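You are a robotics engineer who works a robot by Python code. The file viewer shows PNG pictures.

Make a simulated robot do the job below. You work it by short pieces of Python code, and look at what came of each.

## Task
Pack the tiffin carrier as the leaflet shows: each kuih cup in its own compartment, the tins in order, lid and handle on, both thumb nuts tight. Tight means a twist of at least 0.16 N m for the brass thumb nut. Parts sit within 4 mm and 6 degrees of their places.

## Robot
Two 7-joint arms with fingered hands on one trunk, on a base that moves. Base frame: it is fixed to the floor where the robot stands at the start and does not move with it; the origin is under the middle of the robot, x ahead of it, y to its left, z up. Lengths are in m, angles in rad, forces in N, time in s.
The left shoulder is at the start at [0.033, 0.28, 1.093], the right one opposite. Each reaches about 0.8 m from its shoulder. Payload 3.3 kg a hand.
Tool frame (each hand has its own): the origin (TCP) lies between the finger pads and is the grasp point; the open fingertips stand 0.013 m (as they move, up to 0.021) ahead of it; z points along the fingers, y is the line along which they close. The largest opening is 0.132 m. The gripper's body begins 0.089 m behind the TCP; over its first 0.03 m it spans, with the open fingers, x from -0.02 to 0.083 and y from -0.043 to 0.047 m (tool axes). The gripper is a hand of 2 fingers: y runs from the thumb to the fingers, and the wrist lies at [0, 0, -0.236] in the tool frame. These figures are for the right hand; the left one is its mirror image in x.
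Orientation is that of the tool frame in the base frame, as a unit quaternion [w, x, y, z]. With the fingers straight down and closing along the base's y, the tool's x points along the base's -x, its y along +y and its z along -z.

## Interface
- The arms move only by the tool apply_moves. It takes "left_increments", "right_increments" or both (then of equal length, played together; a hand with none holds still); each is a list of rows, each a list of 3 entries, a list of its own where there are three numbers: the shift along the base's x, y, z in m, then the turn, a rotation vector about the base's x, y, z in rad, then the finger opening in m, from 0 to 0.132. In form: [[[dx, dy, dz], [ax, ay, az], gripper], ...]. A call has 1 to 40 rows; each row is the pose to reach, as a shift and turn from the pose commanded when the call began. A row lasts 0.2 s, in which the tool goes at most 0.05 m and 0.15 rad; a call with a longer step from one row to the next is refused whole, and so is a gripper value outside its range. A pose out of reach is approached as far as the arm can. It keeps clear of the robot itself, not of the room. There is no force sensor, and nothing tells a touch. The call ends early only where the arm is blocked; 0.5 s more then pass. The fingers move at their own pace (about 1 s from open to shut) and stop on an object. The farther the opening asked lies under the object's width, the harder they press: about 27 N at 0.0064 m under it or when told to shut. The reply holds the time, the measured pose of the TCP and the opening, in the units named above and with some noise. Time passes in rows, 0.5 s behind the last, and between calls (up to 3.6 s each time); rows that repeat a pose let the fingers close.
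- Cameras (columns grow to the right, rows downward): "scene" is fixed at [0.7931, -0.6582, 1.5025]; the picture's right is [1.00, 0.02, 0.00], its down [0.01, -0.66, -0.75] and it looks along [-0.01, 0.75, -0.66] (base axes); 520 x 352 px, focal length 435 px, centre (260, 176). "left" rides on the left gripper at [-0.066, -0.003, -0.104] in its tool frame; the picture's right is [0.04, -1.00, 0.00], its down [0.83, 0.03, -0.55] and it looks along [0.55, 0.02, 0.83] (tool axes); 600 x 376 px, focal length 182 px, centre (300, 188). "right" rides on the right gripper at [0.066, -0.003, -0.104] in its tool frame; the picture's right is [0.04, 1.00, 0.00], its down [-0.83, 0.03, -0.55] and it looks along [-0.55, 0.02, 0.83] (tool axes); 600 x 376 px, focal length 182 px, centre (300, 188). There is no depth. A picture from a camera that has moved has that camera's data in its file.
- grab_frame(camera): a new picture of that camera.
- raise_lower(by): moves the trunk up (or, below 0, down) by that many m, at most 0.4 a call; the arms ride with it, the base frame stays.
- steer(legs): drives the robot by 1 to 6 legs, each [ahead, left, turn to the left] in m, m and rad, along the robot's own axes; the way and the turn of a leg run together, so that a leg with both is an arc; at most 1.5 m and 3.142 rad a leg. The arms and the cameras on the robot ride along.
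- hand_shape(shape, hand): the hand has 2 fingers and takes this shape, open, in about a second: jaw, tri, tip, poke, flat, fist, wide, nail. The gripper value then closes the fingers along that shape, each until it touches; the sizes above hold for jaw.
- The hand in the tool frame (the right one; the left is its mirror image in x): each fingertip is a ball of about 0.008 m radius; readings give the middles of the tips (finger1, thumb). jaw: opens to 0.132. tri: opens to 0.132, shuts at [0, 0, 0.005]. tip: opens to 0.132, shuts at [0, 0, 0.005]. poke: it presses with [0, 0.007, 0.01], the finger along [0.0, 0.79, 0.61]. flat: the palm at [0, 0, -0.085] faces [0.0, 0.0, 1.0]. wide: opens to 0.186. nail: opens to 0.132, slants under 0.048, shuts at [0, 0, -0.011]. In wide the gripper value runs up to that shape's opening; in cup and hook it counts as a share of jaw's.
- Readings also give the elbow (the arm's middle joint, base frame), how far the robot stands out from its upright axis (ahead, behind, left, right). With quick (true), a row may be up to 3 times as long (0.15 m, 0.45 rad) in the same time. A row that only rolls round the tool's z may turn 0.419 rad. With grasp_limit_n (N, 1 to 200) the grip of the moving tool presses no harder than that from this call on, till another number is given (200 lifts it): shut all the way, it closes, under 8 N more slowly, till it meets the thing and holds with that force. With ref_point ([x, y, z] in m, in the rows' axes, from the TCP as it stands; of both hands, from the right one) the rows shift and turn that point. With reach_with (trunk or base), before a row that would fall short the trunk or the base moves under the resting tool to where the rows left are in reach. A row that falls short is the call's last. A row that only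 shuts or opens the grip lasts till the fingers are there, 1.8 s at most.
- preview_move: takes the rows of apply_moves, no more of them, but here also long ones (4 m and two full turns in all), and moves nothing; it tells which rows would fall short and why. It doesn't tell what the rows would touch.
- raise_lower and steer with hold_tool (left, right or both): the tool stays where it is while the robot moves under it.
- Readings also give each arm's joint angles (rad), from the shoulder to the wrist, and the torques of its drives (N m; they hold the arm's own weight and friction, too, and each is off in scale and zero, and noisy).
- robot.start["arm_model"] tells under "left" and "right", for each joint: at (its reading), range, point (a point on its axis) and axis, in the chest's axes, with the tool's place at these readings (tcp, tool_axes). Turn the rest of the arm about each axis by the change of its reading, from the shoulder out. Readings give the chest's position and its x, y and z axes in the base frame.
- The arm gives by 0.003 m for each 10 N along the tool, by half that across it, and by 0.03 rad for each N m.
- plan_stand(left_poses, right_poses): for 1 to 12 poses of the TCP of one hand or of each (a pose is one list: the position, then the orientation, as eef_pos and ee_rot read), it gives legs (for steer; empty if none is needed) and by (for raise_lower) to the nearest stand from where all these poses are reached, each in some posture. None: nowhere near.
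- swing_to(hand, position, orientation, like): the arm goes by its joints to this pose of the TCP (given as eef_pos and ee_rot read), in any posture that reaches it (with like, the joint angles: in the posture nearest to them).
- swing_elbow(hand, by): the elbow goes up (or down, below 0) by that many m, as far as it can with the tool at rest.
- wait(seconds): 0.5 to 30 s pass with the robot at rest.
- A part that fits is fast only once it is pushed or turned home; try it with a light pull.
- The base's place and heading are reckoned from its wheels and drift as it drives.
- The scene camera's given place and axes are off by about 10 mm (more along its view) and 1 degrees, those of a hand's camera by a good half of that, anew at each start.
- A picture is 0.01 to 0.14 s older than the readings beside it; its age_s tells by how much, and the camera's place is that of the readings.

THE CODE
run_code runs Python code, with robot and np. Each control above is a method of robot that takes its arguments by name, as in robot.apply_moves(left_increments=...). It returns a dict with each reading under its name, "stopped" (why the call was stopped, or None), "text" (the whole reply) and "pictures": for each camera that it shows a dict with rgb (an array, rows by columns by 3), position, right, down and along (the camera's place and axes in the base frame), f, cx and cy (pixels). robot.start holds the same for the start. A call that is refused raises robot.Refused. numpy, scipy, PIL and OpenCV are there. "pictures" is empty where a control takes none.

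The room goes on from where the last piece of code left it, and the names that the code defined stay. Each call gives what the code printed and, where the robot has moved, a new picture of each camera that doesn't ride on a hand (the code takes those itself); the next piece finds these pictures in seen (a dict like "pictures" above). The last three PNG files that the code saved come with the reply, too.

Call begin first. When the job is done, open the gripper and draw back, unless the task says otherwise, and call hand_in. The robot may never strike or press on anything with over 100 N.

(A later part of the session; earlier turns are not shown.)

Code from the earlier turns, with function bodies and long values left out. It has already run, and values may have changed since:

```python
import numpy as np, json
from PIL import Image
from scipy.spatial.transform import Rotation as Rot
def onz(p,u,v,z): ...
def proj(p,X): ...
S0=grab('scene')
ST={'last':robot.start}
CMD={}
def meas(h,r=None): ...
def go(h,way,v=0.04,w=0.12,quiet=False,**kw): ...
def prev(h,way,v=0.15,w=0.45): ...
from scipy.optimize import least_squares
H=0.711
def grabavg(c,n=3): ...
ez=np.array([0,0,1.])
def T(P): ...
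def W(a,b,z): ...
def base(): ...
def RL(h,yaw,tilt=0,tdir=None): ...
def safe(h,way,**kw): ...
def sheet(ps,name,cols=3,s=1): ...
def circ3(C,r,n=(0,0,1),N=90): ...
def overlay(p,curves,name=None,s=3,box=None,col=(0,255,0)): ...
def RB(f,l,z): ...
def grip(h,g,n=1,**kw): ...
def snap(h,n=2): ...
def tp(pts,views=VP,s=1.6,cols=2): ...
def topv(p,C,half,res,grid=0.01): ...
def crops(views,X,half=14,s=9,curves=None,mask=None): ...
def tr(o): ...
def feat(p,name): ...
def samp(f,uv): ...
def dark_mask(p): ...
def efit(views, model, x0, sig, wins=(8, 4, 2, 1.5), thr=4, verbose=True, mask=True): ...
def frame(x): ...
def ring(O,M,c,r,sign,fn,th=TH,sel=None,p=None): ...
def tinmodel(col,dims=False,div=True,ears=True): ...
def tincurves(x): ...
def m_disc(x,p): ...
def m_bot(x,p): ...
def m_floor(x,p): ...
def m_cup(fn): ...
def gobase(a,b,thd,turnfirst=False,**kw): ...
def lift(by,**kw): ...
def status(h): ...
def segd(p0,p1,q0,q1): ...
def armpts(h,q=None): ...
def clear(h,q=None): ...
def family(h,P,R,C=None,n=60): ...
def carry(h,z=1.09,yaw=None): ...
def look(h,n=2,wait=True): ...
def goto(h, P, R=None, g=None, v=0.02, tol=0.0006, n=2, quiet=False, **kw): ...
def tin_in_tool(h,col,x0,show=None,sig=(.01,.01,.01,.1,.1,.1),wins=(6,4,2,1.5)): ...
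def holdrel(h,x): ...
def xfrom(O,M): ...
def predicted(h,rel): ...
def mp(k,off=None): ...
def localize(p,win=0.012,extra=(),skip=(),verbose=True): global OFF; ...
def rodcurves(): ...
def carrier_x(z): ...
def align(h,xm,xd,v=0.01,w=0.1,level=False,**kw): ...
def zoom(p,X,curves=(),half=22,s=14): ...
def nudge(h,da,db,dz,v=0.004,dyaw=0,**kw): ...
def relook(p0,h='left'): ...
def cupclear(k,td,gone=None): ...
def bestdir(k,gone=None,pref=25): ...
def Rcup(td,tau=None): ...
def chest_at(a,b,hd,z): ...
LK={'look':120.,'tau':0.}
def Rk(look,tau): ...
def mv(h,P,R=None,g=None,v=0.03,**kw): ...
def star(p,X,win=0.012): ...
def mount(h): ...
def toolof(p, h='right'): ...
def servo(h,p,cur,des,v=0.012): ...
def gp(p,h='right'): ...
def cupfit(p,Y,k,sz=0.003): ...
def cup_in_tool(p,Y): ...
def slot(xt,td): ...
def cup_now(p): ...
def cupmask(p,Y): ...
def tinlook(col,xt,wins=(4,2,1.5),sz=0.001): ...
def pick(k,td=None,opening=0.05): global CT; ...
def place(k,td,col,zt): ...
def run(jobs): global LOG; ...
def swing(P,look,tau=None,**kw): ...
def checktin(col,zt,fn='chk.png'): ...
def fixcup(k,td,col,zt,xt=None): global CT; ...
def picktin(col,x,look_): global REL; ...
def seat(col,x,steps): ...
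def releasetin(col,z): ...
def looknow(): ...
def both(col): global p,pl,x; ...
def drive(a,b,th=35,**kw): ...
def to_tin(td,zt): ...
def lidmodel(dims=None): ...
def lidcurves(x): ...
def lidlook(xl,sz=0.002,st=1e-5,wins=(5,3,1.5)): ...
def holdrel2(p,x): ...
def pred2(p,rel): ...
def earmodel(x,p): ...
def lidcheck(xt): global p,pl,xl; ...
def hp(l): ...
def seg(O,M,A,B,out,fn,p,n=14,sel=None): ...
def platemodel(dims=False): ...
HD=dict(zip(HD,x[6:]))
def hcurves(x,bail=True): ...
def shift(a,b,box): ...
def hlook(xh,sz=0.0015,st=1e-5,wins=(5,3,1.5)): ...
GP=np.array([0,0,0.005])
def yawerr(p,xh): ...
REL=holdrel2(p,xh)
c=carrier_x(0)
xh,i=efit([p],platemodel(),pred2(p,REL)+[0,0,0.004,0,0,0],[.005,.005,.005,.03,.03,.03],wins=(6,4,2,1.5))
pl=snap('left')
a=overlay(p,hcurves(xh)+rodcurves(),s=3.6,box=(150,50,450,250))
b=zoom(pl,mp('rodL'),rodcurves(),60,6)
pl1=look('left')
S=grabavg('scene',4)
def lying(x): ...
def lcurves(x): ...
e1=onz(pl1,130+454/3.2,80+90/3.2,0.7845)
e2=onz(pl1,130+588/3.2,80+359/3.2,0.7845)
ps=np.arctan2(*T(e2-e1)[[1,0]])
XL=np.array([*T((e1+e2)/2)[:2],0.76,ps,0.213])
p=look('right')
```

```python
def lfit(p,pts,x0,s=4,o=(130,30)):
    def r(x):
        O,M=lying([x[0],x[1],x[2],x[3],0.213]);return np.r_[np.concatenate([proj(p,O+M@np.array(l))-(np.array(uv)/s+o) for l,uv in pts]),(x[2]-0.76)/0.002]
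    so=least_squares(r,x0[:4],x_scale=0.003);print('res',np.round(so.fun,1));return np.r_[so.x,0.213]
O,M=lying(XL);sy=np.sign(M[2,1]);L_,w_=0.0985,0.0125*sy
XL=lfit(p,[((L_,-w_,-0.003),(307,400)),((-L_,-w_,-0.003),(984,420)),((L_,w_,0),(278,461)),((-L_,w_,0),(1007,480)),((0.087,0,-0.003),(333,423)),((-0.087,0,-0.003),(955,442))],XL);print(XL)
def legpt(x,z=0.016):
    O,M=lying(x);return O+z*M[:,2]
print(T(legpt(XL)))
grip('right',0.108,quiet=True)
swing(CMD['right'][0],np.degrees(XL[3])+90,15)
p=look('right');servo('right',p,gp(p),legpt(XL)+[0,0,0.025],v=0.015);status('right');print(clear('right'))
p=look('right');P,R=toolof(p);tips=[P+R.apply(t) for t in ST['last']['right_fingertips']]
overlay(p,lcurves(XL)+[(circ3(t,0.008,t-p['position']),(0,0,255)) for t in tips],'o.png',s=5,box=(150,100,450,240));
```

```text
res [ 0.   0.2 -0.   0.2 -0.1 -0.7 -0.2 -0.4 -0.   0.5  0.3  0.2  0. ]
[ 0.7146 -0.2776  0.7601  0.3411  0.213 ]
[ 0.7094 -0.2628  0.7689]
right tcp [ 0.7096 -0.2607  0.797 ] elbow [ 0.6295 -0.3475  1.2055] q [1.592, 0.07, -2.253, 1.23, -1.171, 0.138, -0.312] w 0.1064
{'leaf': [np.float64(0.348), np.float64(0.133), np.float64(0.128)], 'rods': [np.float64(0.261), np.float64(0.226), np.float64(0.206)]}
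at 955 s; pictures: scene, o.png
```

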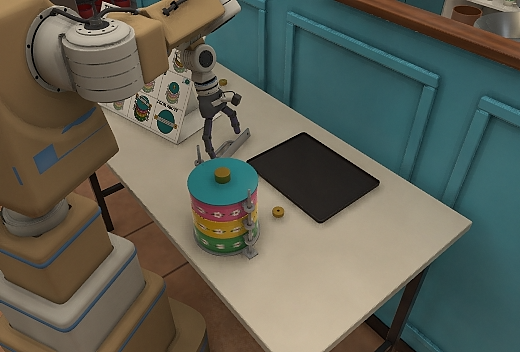

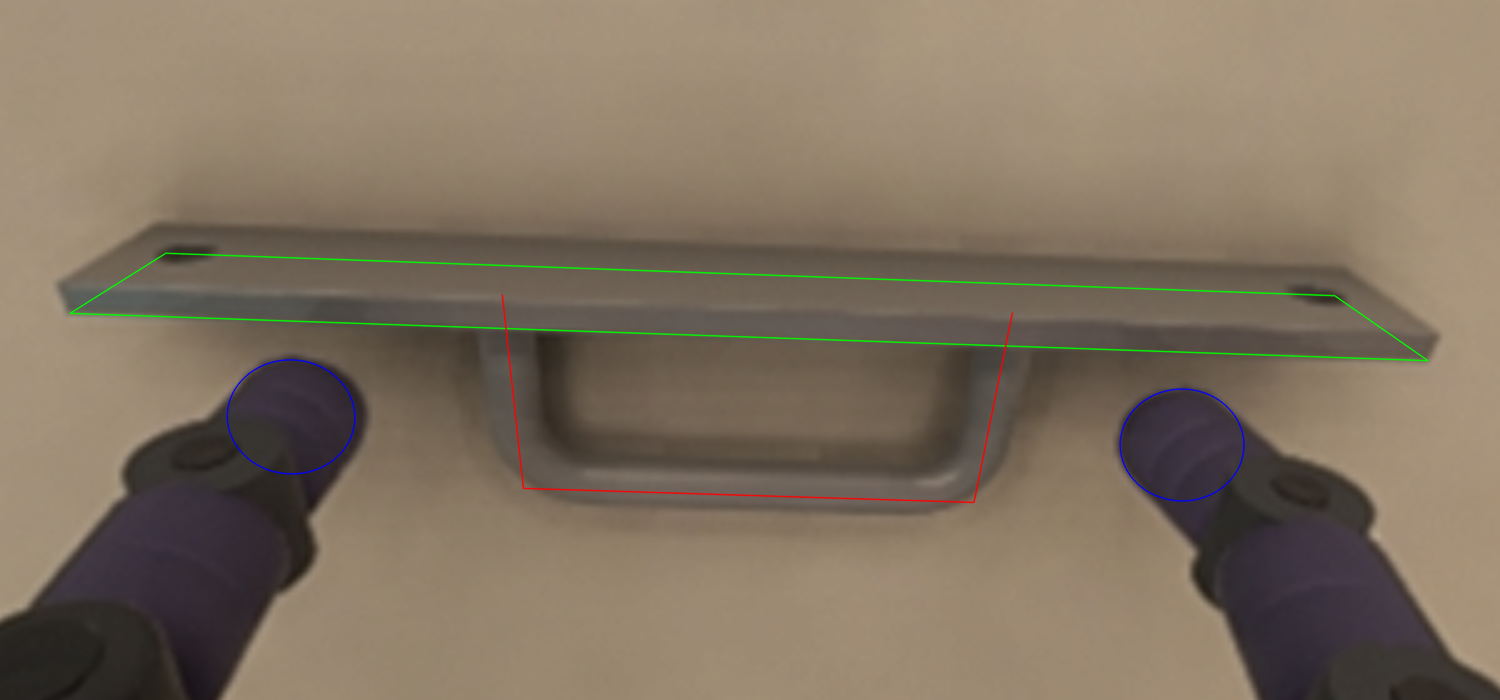

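```python
def tq(h='right'): return np.array(ST['last'][h+'_joint torques'])
servo('right',p,gp(p),legpt(XL)+[0,0,0.005],v=0.005)
for j in range(7):
    p=look('right',1);print('cmd gp z %.4f'%(CMD['right'][0]+CMD['right'][1].apply(GP))[2],'cam gp %.4f'%gp(p)[2],'read gp %.4f'%(meas('right')[0]+meas('right')[1].apply(GP))[2],tq()[:6])
    if j==0: t0=tq()[0]
    if tq()[0]<t0-1.3: break
    nudge('right',0,0,-1.5)
P,R=toolof(p);tips=[P+R.apply(t) for t in ST['last']['right_fingertips']];print(ST['last']['right_fingertips'])
overlay(p,lcurves(XL)+[(circ3(t,0.008,t-p['position']),(0,0,255)) for t in tips],'o.png',s=4,box=(130,110,470,240));
```

```text
cmd gp z 0.7748 cam gp 0.7753 read gp 0.7748 [14.1  -0.24  2.67 -1.33 -0.37 -0.06]
cmd gp z 0.7733 cam gp 0.7740 read gp 0.7731 [14.02 -0.47  2.68 -1.28 -0.37 -0.09]
cmd gp z 0.7718 cam gp 0.7714 read gp 0.7711 [14.16 -0.55  2.84 -1.31 -0.38 -0.07]
cmd gp z 0.7703 cam gp 0.7704 read gp 0.7713 [14.18 -0.38  2.55 -1.28 -0.37 -0.08]
cmd gp z 0.7688 cam gp 0.7681 read gp 0.7699 [13.81 -0.07  2.65 -0.94 -0.29 -0.11]
cmd gp z 0.7673 cam gp 0.7678 read gp 0.7696 [12.26 -0.96  2.21 -1.22 -0.35  0.04]
[[0.0002, 0.0619, 0.0051], [0.0005, -0.062, 0.004]]
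at 962 s; pictures: scene, o.png
```

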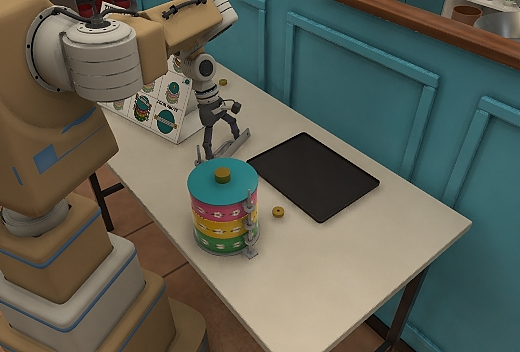

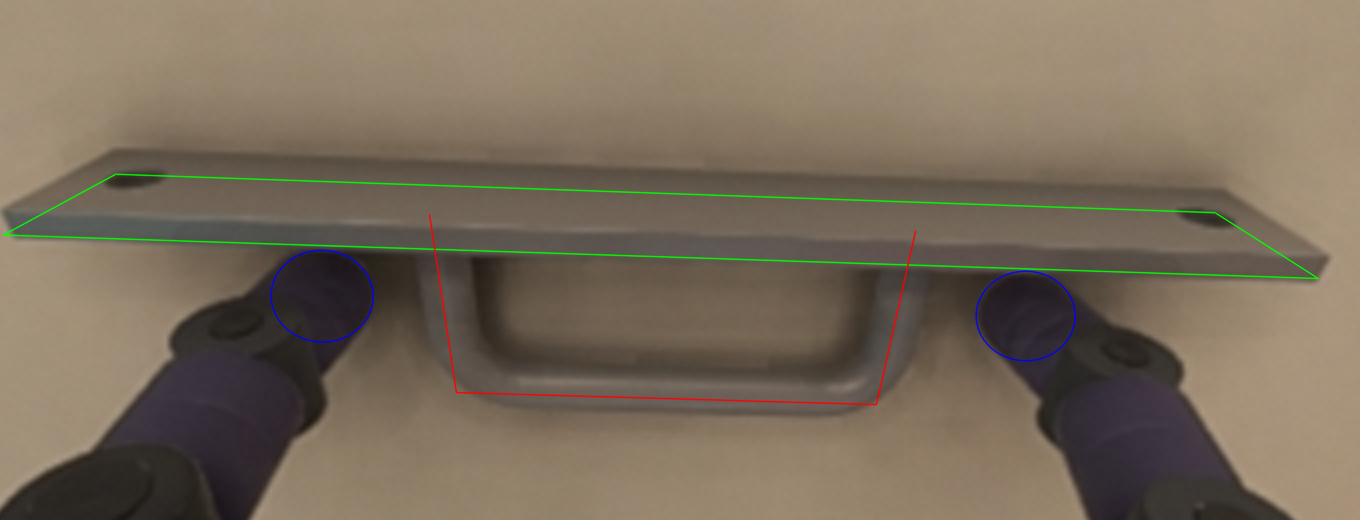

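```python
nudge('right',0,0,2.5)
grip('right',0.094,grasp_limit_n=5,quiet=True);grip('right',0.07,n=3)
p=look('right');a=overlay(p,lcurves(XL),s=3,box=(120,110,480,240));print(ST['last']['right_fingertips'])
swing(CMD['right'][0]+W(-0.035,-0.005,0.0005),LK['look']+25,15,v=0.005,w=0.05)
print(ST['last']['right_gripper_width'],ST['last']['right_fingertips'])
p=look('right');b=overlay(p,[],s=3,box=(120,110,480,240));sheet([a,b],'o.png',1)
```

```text
right at [0.7063 0.2632 0.7745] err mm [-0.7 -1.  -0.1] rot err [-0.003  0.003  0.002] w 0.0833 t 965.0
[[-0.0005, 0.0505, 0.0058], [0.0001, -0.0498, 0.0045]]
0.083 [[-0.0005, 0.0505, 0.0058], [-0.0005, -0.0512, 0.0052]]
at 968 s; pictures: scene, o.png
```

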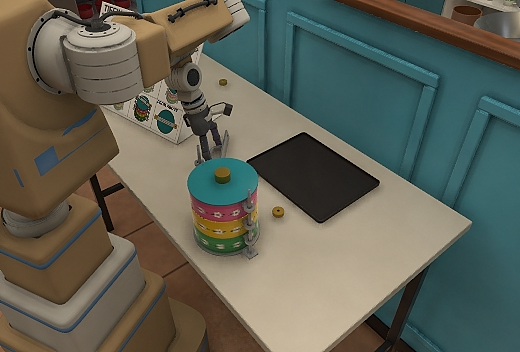

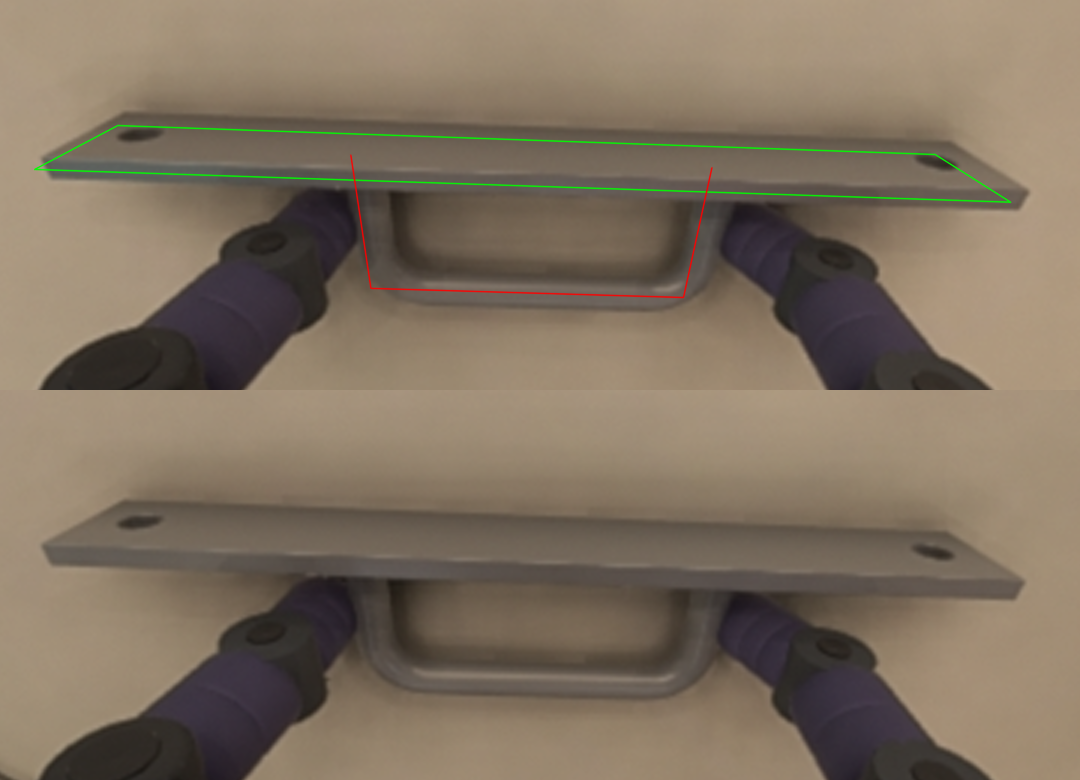

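```python
def gpc(): return CMD['right'][0]+CMD['right'][1].apply(GP)
def tiltway(G,taus,look_): return [(np.array(g)-Rk(look_,t).apply(GP),Rk(look_,t),None) for g,t in zip(G,taus)]
grip('right',0.104,n=2,quiet=True)
G0=gpc();lk=LK['look'];taus=np.linspace(15,38,6)[1:]
fw=W(np.cos(np.radians(lk)),np.sin(np.radians(lk)),0)
def roll_path(G0,tau0,rho,n):
    G=[];ts=[];zg=0.015
    for r in np.linspace(0,rho,n+1)[1:]:
        th=np.radians(12.2-r);y,z=0.0125,zg+0.003   # grip point from the bottom corner
        def pos(t): return np.array([y*np.sin(t)+z*np.cos(t),y*np.cos(t)-z*np.sin(t)])
        d=pos(th)-pos(np.radians(12.2));up_=d[1]-0.003*(np.sin(np.radians(12.2))-max(0,np.sin(th)))
        G.append(G0+fw*d[0]+ez*(up_+0.0008));ts.append(tau0-r)
    return G,ts
w1=tiltway([G0+[0,0,0.002]]*5,taus,lk)+tiltway([G0],[38],lk)
G,ts=roll_path(G0,38,76,19);w2=tiltway(G,ts,lk);print(T(G[-1]-G0))
print(prev('right',w1+w2[1::2]))
safe('right',w1,w=0.08);LK['tau']=38;status('right');print(clear('right'))
p=look('right');overlay(p,[],'o.png',s=3,box=(100,90,500,260));print('gp',T(gp(p)),T(G0))
```

```text
[ 0.0165 -0.0168  0.0134]
every row is in reach
right fingertips at the last pose, as now bent (base frame): [[0.702, 0.176, 0.784], [0.712, 0.297, 0.784]]
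right at [0.6814 0.2376 0.7749] err mm [-0.6 -0.1  0.7] rot err [-0.004  0.003 -0.004] w 0.1031 t 972.4
right tcp [ 0.6714 -0.2646  0.7749] elbow [ 0.5747 -0.274   1.152 ] q [1.422, -0.257, -2.353, 1.225, -1.442, -0.154, -0.326] w 0.1031
{'leaf': [np.float64(0.297), np.float64(0.148), np.float64(0.112)], 'rods': [np.float64(0.224), np.float64(0.192), np.float64(0.172)]}
gp [ 0.6728 -0.2675  0.7702] [ 0.674  -0.2672  0.7703]
at 973 s; pictures: scene, o.png
```

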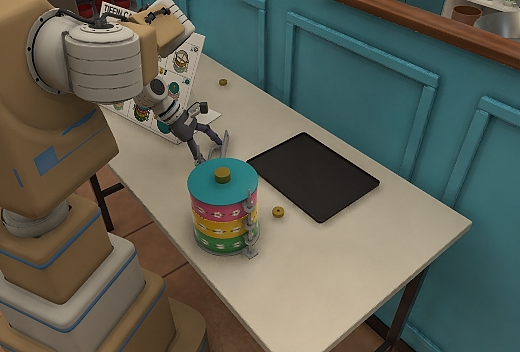

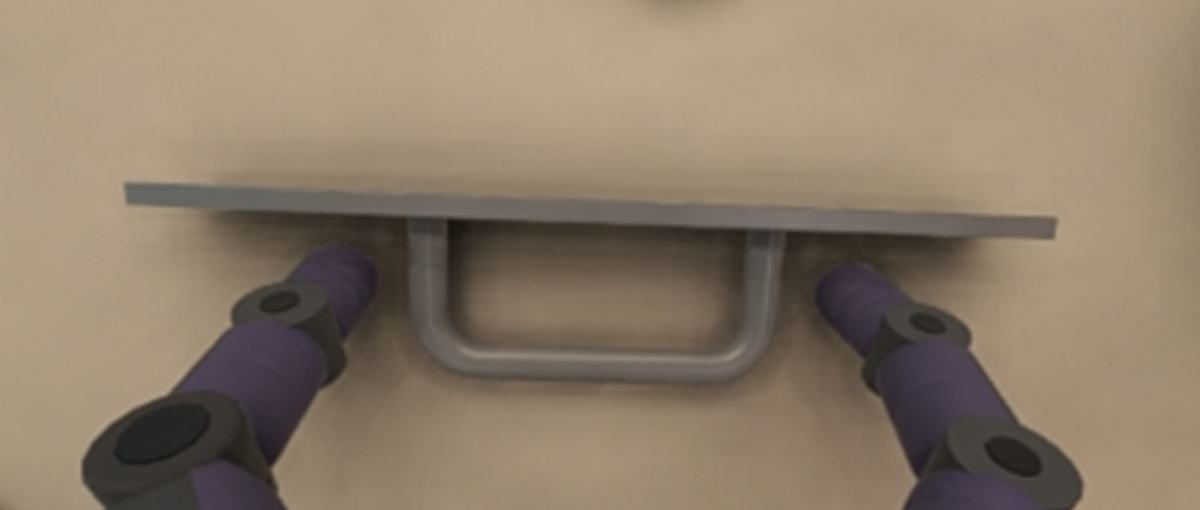

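```python
import inspect
print(LK, base())
print(status('right'))
print(HD)
print(len(w2), w2[0], w2[-1])
```

```text
{'look': np.float64(134.54565091598374), 'tau': 38} (np.float64(0.22724724493687593), np.float64(-0.2234360975057511), 0.4149999999999999)
right tcp [ 0.6712 -0.2645  0.7749] elbow [ 0.5747 -0.274   1.152 ] q [1.422, -0.257, -2.353, 1.227, -1.442, -0.155, -0.325] w 0.1031
None
{'L': 0.0985, 'w': 0.0125, 't': 0.003, 'h': 0.0365, 'r': np.float64(0.0045)}
19 (array([0.6829, 0.2376, 0.7764]), Rotation.from_matrix(array([[ 0.8262, -0.0822,  0.5573],
                            [-0.0682, -0.9966, -0.046 ],
                            [ 0.5592, -0.    , -0.829 ]])), None) (array([0.7115, 0.2352, 0.7877]), Rotation.from_matrix(array([[ 0.7853, -0.0822, -0.6136],
                            [-0.0648, -0.9966,  0.0506],
                            [-0.6157,  0.    , -0.788 ]])), None)
at 973 s; pictures: none, as the robot has not moved
```

```python
grip('right',0.094,grasp_limit_n=5); r=grip('right',0.07,n=3)
p=look('right')
Image.fromarray(np.asarray(p['rgb'])).resize((1800,1128),Image.LANCZOS).save('a.png')
print(status('right'))
```

```text
right at [0.6813 0.2376 0.7749] err mm [-0.7 -0.1  0.7] rot err [-0.004  0.005 -0.004] w 0.0952 t 974.1
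right at [0.6812 0.2375 0.7749] err mm [-0.8 -0.2  0.7] rot err [-0.002  0.005 -0.003] w 0.0848 t 975.3
right tcp [ 0.6711 -0.2646  0.7749] elbow [ 0.5747 -0.274   1.152 ] q [1.422, -0.257, -2.353, 1.229, -1.442, -0.155, -0.325] w 0.0848
None
at 976 s; pictures: scene, a.png
```

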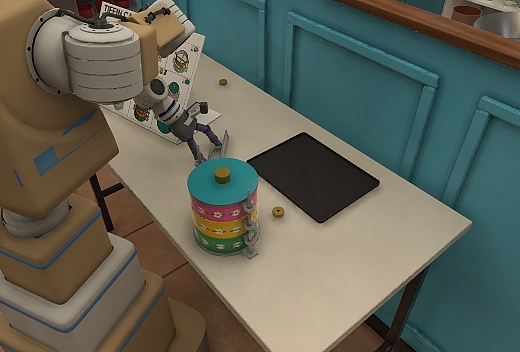

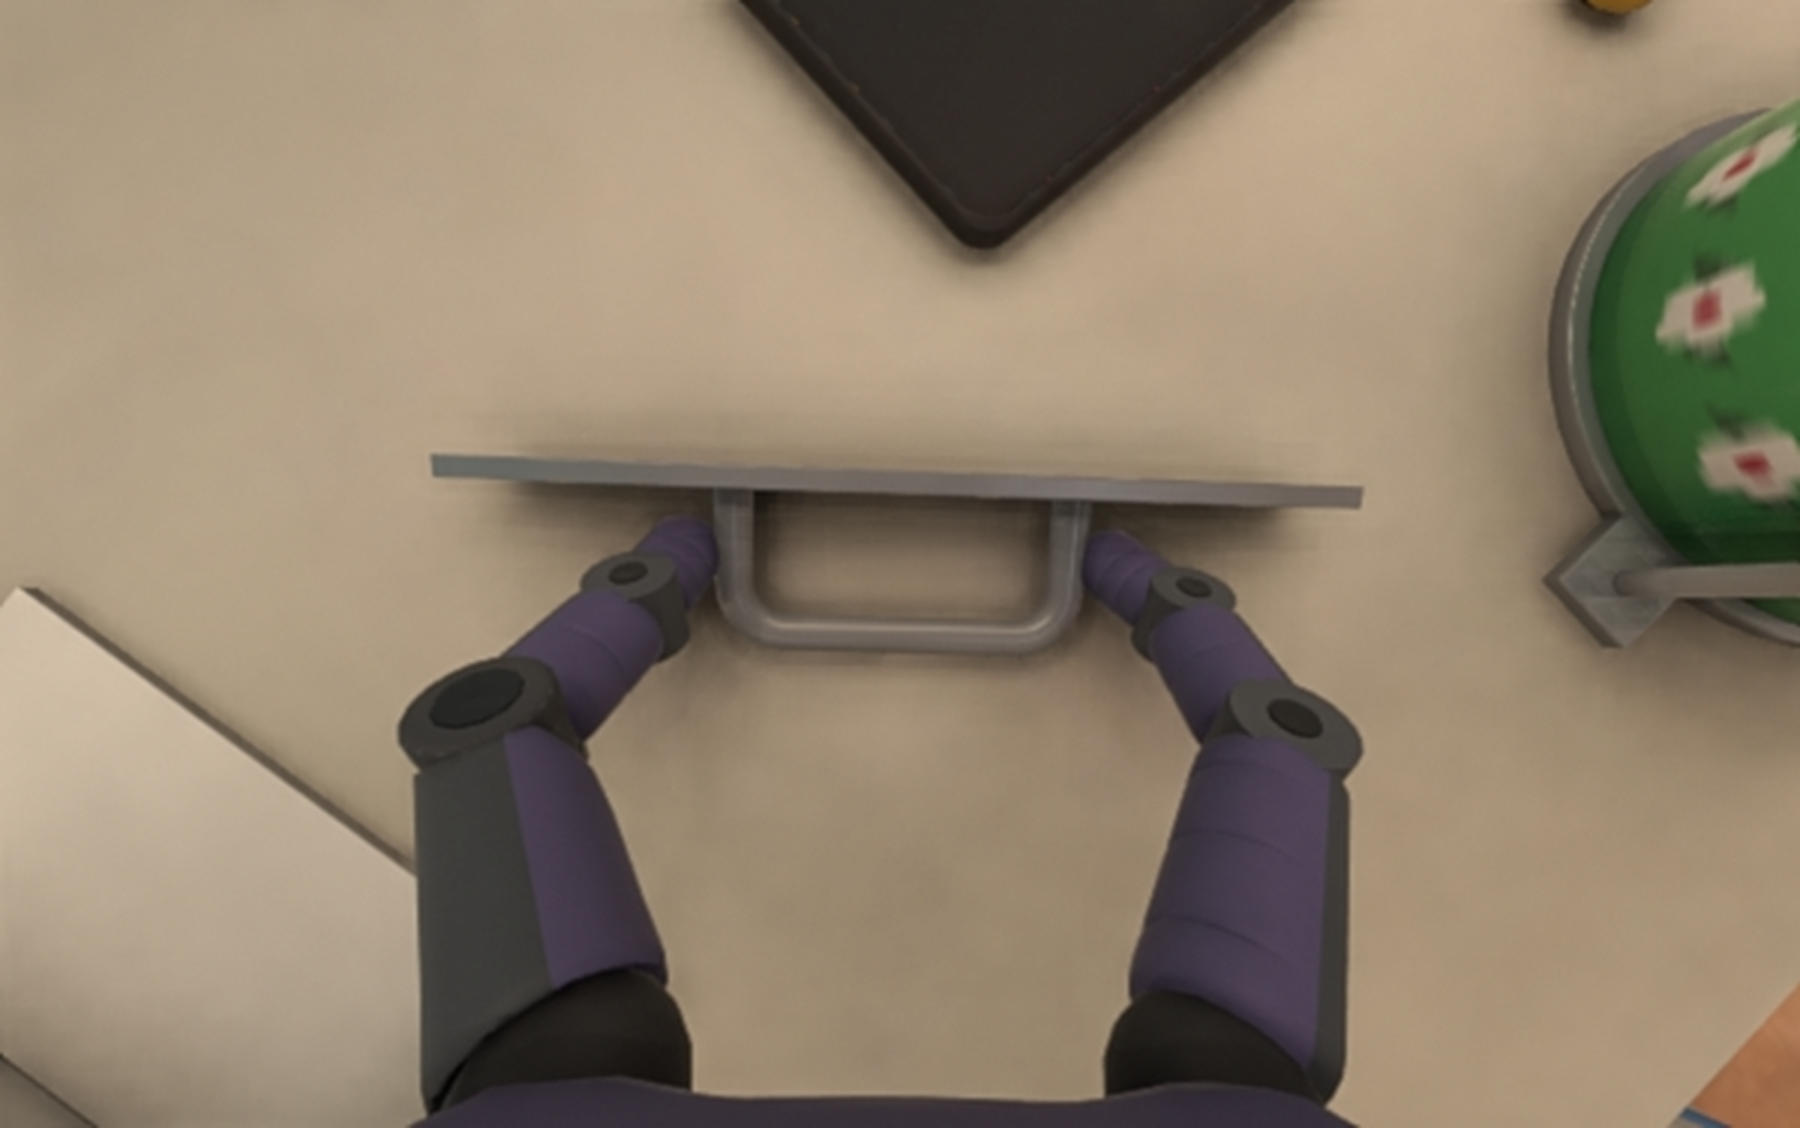

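```python
r=safe('right',w2[:10],w=0.08)
p1=snap('right')
print(r['right_gripper_width'])
if r['right_gripper_width']>0.078:
    r=safe('right',w2[10:],w=0.08); LK['tau']=-38
p=look('right')
sheet([p1,p],'a.png',cols=1,s=2)
print(status('right'))
```

```text
right at [0.6952 0.236  0.7871] err mm [-0.1 -0.6  0.6] rot err [-0.001  0.005 -0.002] w 0.0839 t 978.4
0.0839
right at [0.713  0.234  0.7894] err mm [ 1.5 -1.2  1.7] rot err [-0.001  0.008  0.005] w 0.0841 t 980.6
right tcp [ 0.6927 -0.2879  0.7893] elbow [ 0.6479 -0.5003  1.1591] q [1.415, 0.586, -2.138, 1.044, -0.731, 0.833, -1.283] w 0.0841
None
at 981 s; pictures: scene, a.png
```

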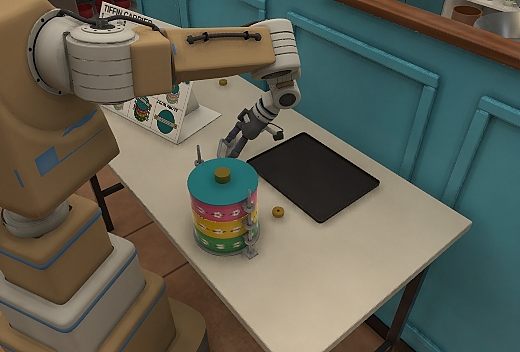

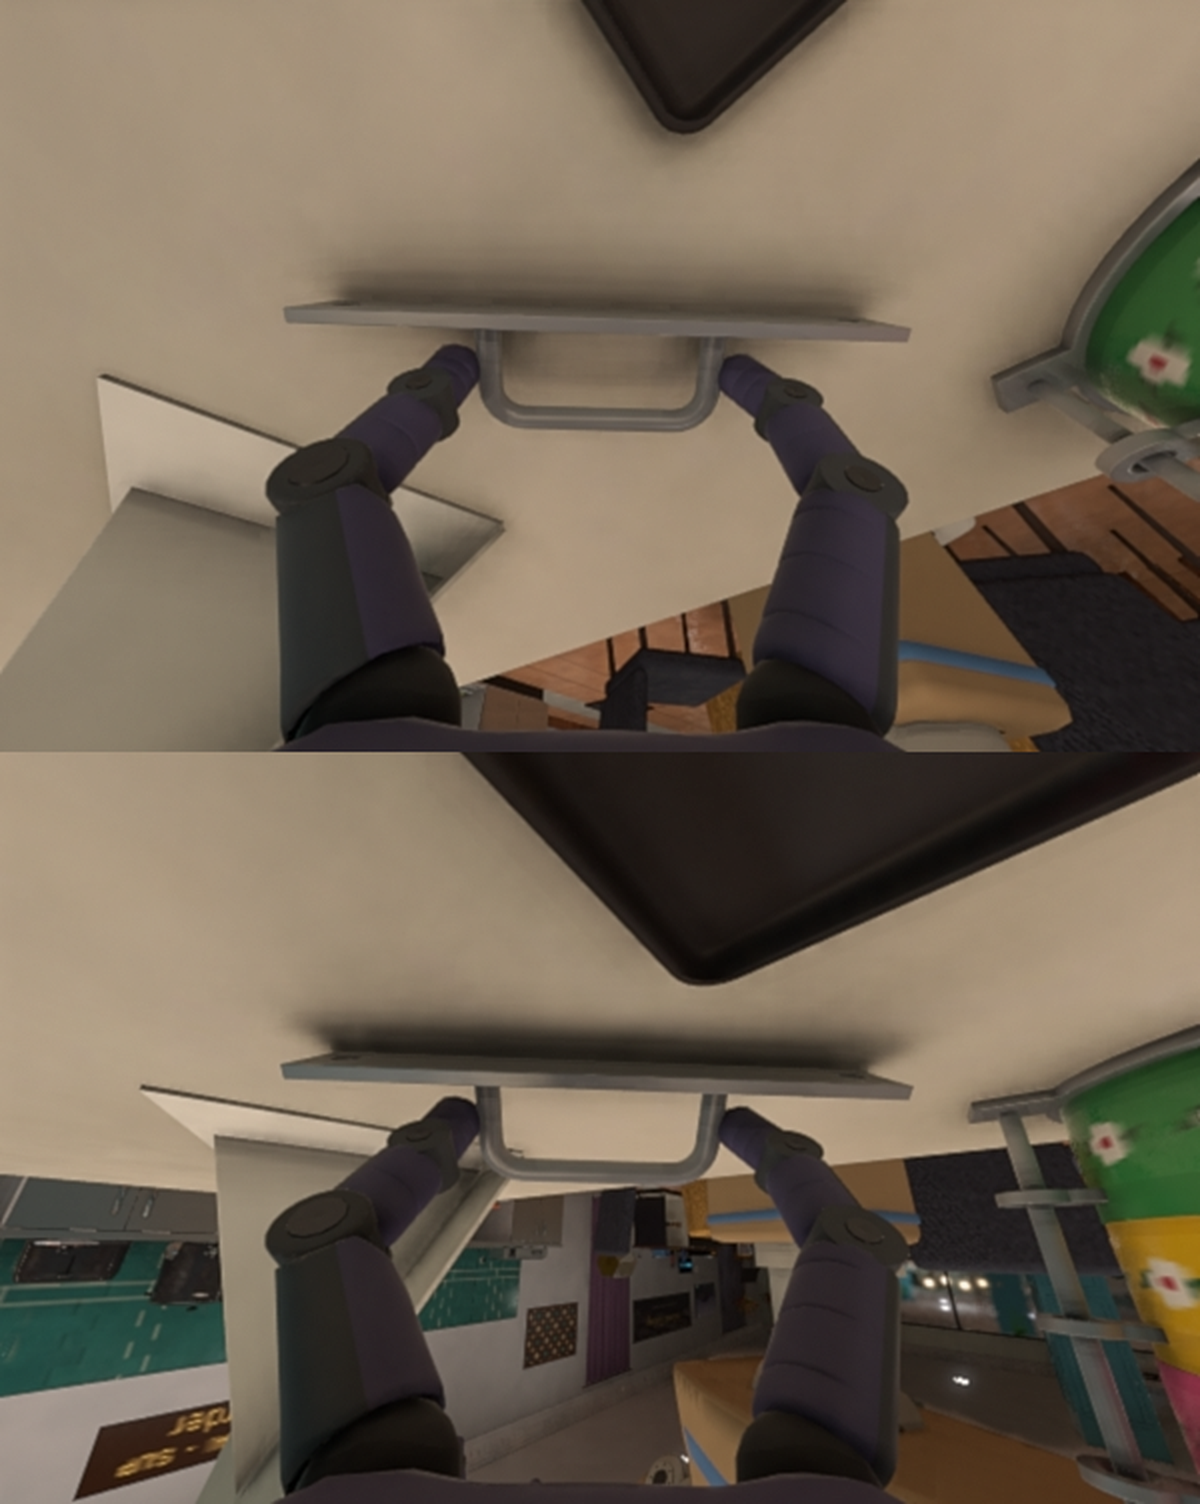

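```python
Image.fromarray(np.asarray(p['rgb'])[120:240,120:480]).resize((1800,600),Image.LANCZOS).save('a.png')
```

```text
at 981 s; pictures: a.png
```

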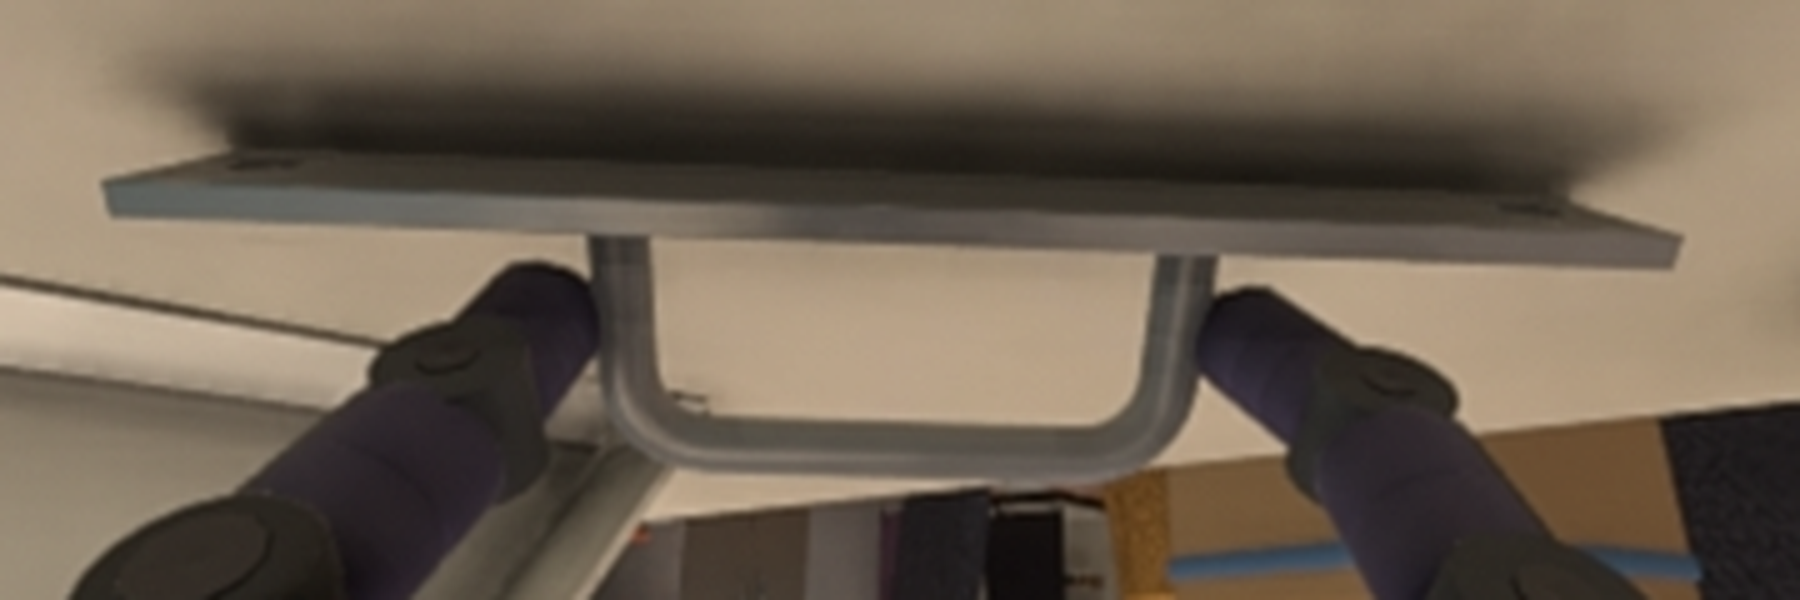

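```python
def hpose(x):
    return W(*x[:3]),(Rot.from_euler('z',H+x[3])*Rot.from_euler('y',x[4])*Rot.from_euler('x',x[5])).as_matrix()
def pfit(p,pts,x0,s,o):
    def r(x):
        O,M=hpose(x);return np.concatenate([proj(p,O+M@np.array(l))-(np.array(uv)/s+o) for l,uv in pts])
    so=least_squares(r,x0,x_scale=[0.003]*3+[0.03]*3);print('res',np.round(so.fun,1));return so.x
L,w_,t_=HD['L'],HD['w'],0.0035
# axis 44.5 deg: picture-left is +x ; +y is toward 134.5 (far from camera)
pts=[((L,-w_,-t_),(102,180)),((-L,-w_,-t_),(1685,237)),((L,-w_,0),(110,217)),((-L,-w_,0),(1672,268)),((L,w_,-t_),(232,147)),((-L,w_,-t_),(1568,200)),((0,0,HD['h']),(898,449))]
x=pfit(p,pts,[0.69,-0.285,0.775,np.radians(44.5),0,-0.6],5,(120,120))
print(x[:3],np.degrees(x[3:]))
O,M=hpose(x)
print('low edge',T(O+M@[0,w_,-t_]),'high edge',T(O+M@[0,-w_,-t_]),'gp',T(gp(p)), 'gp in handle',M.T@(gp(p)-O))
```

```text
res [-0.3  0.9  0.7  0.9 -0.2 -0.9  1.3 -0.   1.  -0.1 -2.5 -0.9 -0.1 -0.2]
[ 0.6965 -0.2919  0.7697] [ 44.4383   0.2114 -40.0805]
low edge [ 0.6914 -0.2867  0.7589] high edge [ 0.7048 -0.3003  0.775 ] gp [ 0.6912 -0.2855  0.784 ] gp in handle [ 0.0007 -0.0029  0.0164]
at 981 s; pictures: none, as the robot has not moved
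```

```python
print('tray corner',T(onz(p,353,116,0.772)),T(onz(p,353,116,0.765)))
E=O+M@[0,w_,-t_];ax=M[:,0].copy();ax[2]=0;ax/=np.linalg.norm(ax);G=gp(p)
P0=CMD['right'][0].copy();R0=CMD['right'][1]
way=[]
for d in np.linspace(5,25,5):
    Gn=E+Rot.from_rotvec(ax*np.radians(d)).apply(G-E)
    way.append((P0+(Gn-G)-ez*0.0008,R0,None))
print([np.round(T(w[0])-T(P0),4) for w in way])
q0=tq() if True else None
r=go('right',way,v=0.003)
p=look('right');print(q0,tq())
Image.fromarray(np.asarray(p['rgb'])[100:220,120:480]).resize((1800,600),Image.LANCZOS).save('a.png')
```

```text
tray corner [ 0.7188 -0.3426  0.772 ] [ 0.7107 -0.3388  0.765 ]
[array([ 0.0015, -0.0016, -0.0008]), array([ 0.0031, -0.0031, -0.001 ]), array([ 0.0046, -0.0047, -0.0014]), array([ 0.0061, -0.0062, -0.002 ]), array([ 0.0075, -0.0076, -0.0027])]
right at [0.7204 0.2341 0.786 ] err mm [-1.8 -0.2  1.1] rot err [-0.003  0.004  0.005] w 0.0841 t 983.3
[12.75  0.4   2.88 -1.02  0.31 -0.01 -0.01] [14.21  0.78  3.41 -0.92  0.32  0.66 -0.02]
at 984 s; pictures: scene, a.png
```

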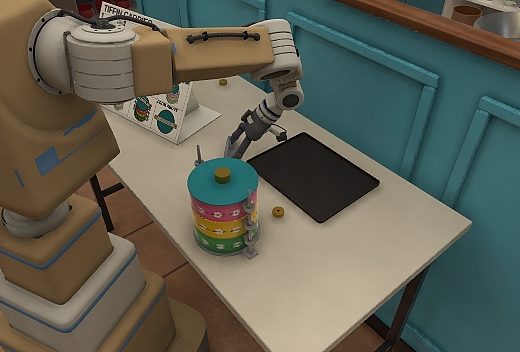

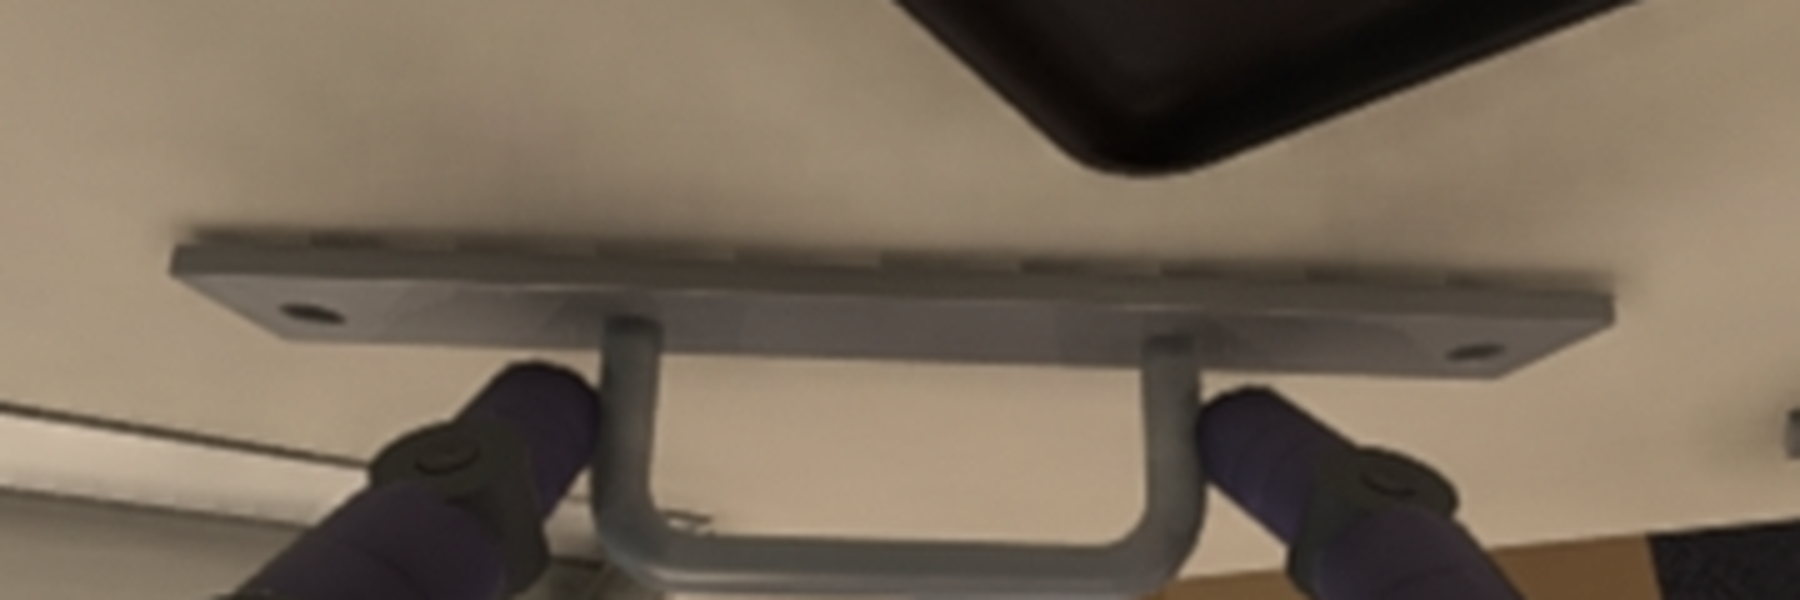

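```python
pts=[((L,-w_,-t_),(178,243)),((-L,-w_,-t_),(1612,293)),((L,-w_,0),(170,274)),((-L,-w_,0),(1615,324)),((L,w_,0),(285,339)),((-L,w_,0),(1500,378)),((0,0,HD['h']),(898,568)),((0.0873,0,0),(312,314)),((-0.0873,0,0),(1478,352))]
x=pfit(p,pts,x,5,(120,100))
print(x[:3],np.degrees(x[3:]))
O,M=hpose(x)
print('low edge',T(O+M@[0,w_,-t_]),'high edge',T(O+M@[0,-w_,-t_]),'gp',T(gp(p)), 'gp in handle',M.T@(gp(p)-O))
if abs(x[5])<np.radians(22):
    dz=min(0.003,max(0,O[2]-0.7632))
    nudge('right',0,0,-dz*1000)
    grip('right',0.10,n=2)
    p=look('right')
    Image.fromarray(np.asarray(p['rgb'])[100:240,120:480]).resize((1800,700),Image.LANCZOS).save('a.png')
```

```text
res [-0.1  0.7 -0.1  0.6  0.2 -0.8  0.2 -0.9  0.4  0.1 -0.6  0.1 -0.1  1.4
 -0.1 -0.7  0.1 -0.6]
[ 0.6946 -0.2926  0.7634] [44.5869  0.077  -2.6571]
low edge [ 0.6859 -0.2838  0.7593] high edge [ 0.7035 -0.3016  0.7605] gp [ 0.6962 -0.2934  0.7802] gp in handle [ 0.0005 -0.0025  0.0167]
right at [0.7208 0.2346 0.7861] err mm [-1.4  0.3  1.4] rot err [-0.003  0.004  0.005] w 0.0985 t 985.4
at 986 s; pictures: scene, a.png
```

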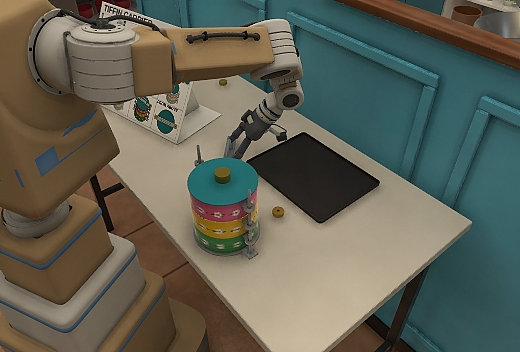

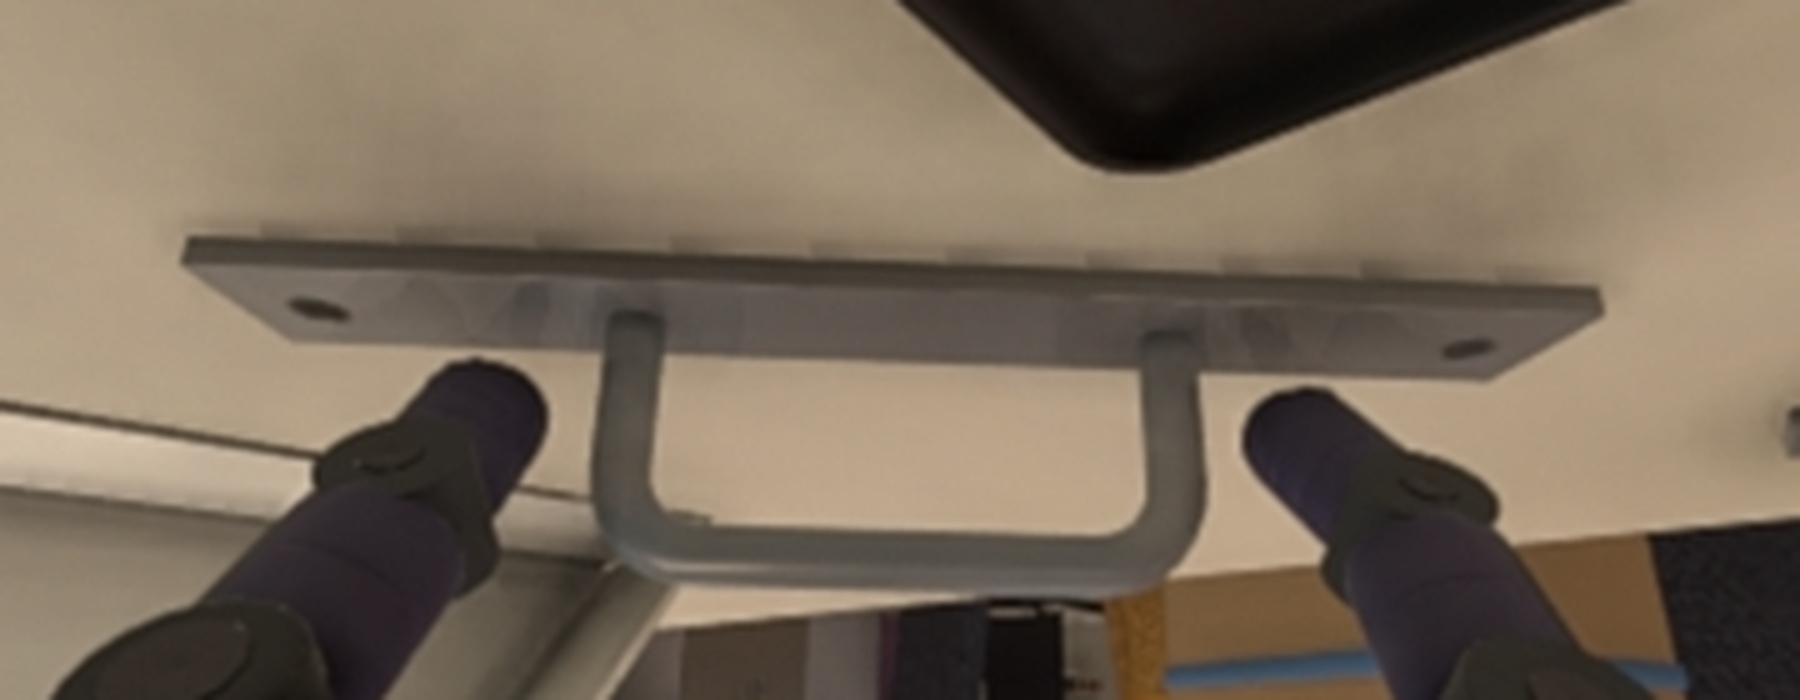

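```python
grip('right',0.11)
nudge('right',0,0,75,v=0.02)
HC=O.copy();HC[2]=0.7635
way=[(HC+ez*0.105,Rk(134.5,0),0.11),(HC+ez*0.105,Rk(44.6,0),0.04)]
r=safe('right',way,w=0.14)
if r: LK.update(look=44.6,tau=0)
p=look('right');print(status('right'))
xh=np.r_[x[:2],0.7635,x[3],0,0]
def hc2(x):
    O,M=hpose(x);L,w=HD['L'],HD['w']
    return [O+np.array([[-L,-w,0],[L,-w,0],[L,w,0],[-L,w,0],[-L,-w,0]])@M.T]+[circ3(O+s*0.0873*M[:,0],0.004,M[:,2]) for s in(1,-1)]+[(O+np.array([[-0.04,0,0],[-0.04,0,HD['h']],[0.04,0,HD['h']],[0.04,0,0]])@M.T,(255,0,0))]
overlay(p,hc2(xh),'a.png',s=3)
```

```text
right at [0.7208 0.2346 0.7861] err mm [-1.4  0.3  1.4] rot err [-0.003  0.004  0.005] w 0.1101 t 986.7
right at [0.716  0.2318 0.8678] err mm [-1.2  0.2 -0.7] rot err [-0.001  0.004 -0.002] w 0.0412 t 992.4
right tcp [ 0.6938 -0.2916  0.8678] elbow [ 0.6511 -0.4825  1.2423] q [1.689, 0.55, -1.943, 1.702, -1.237, 0.044, 0.78] w 0.0412
None
at 993 s; pictures: scene, a.png
```

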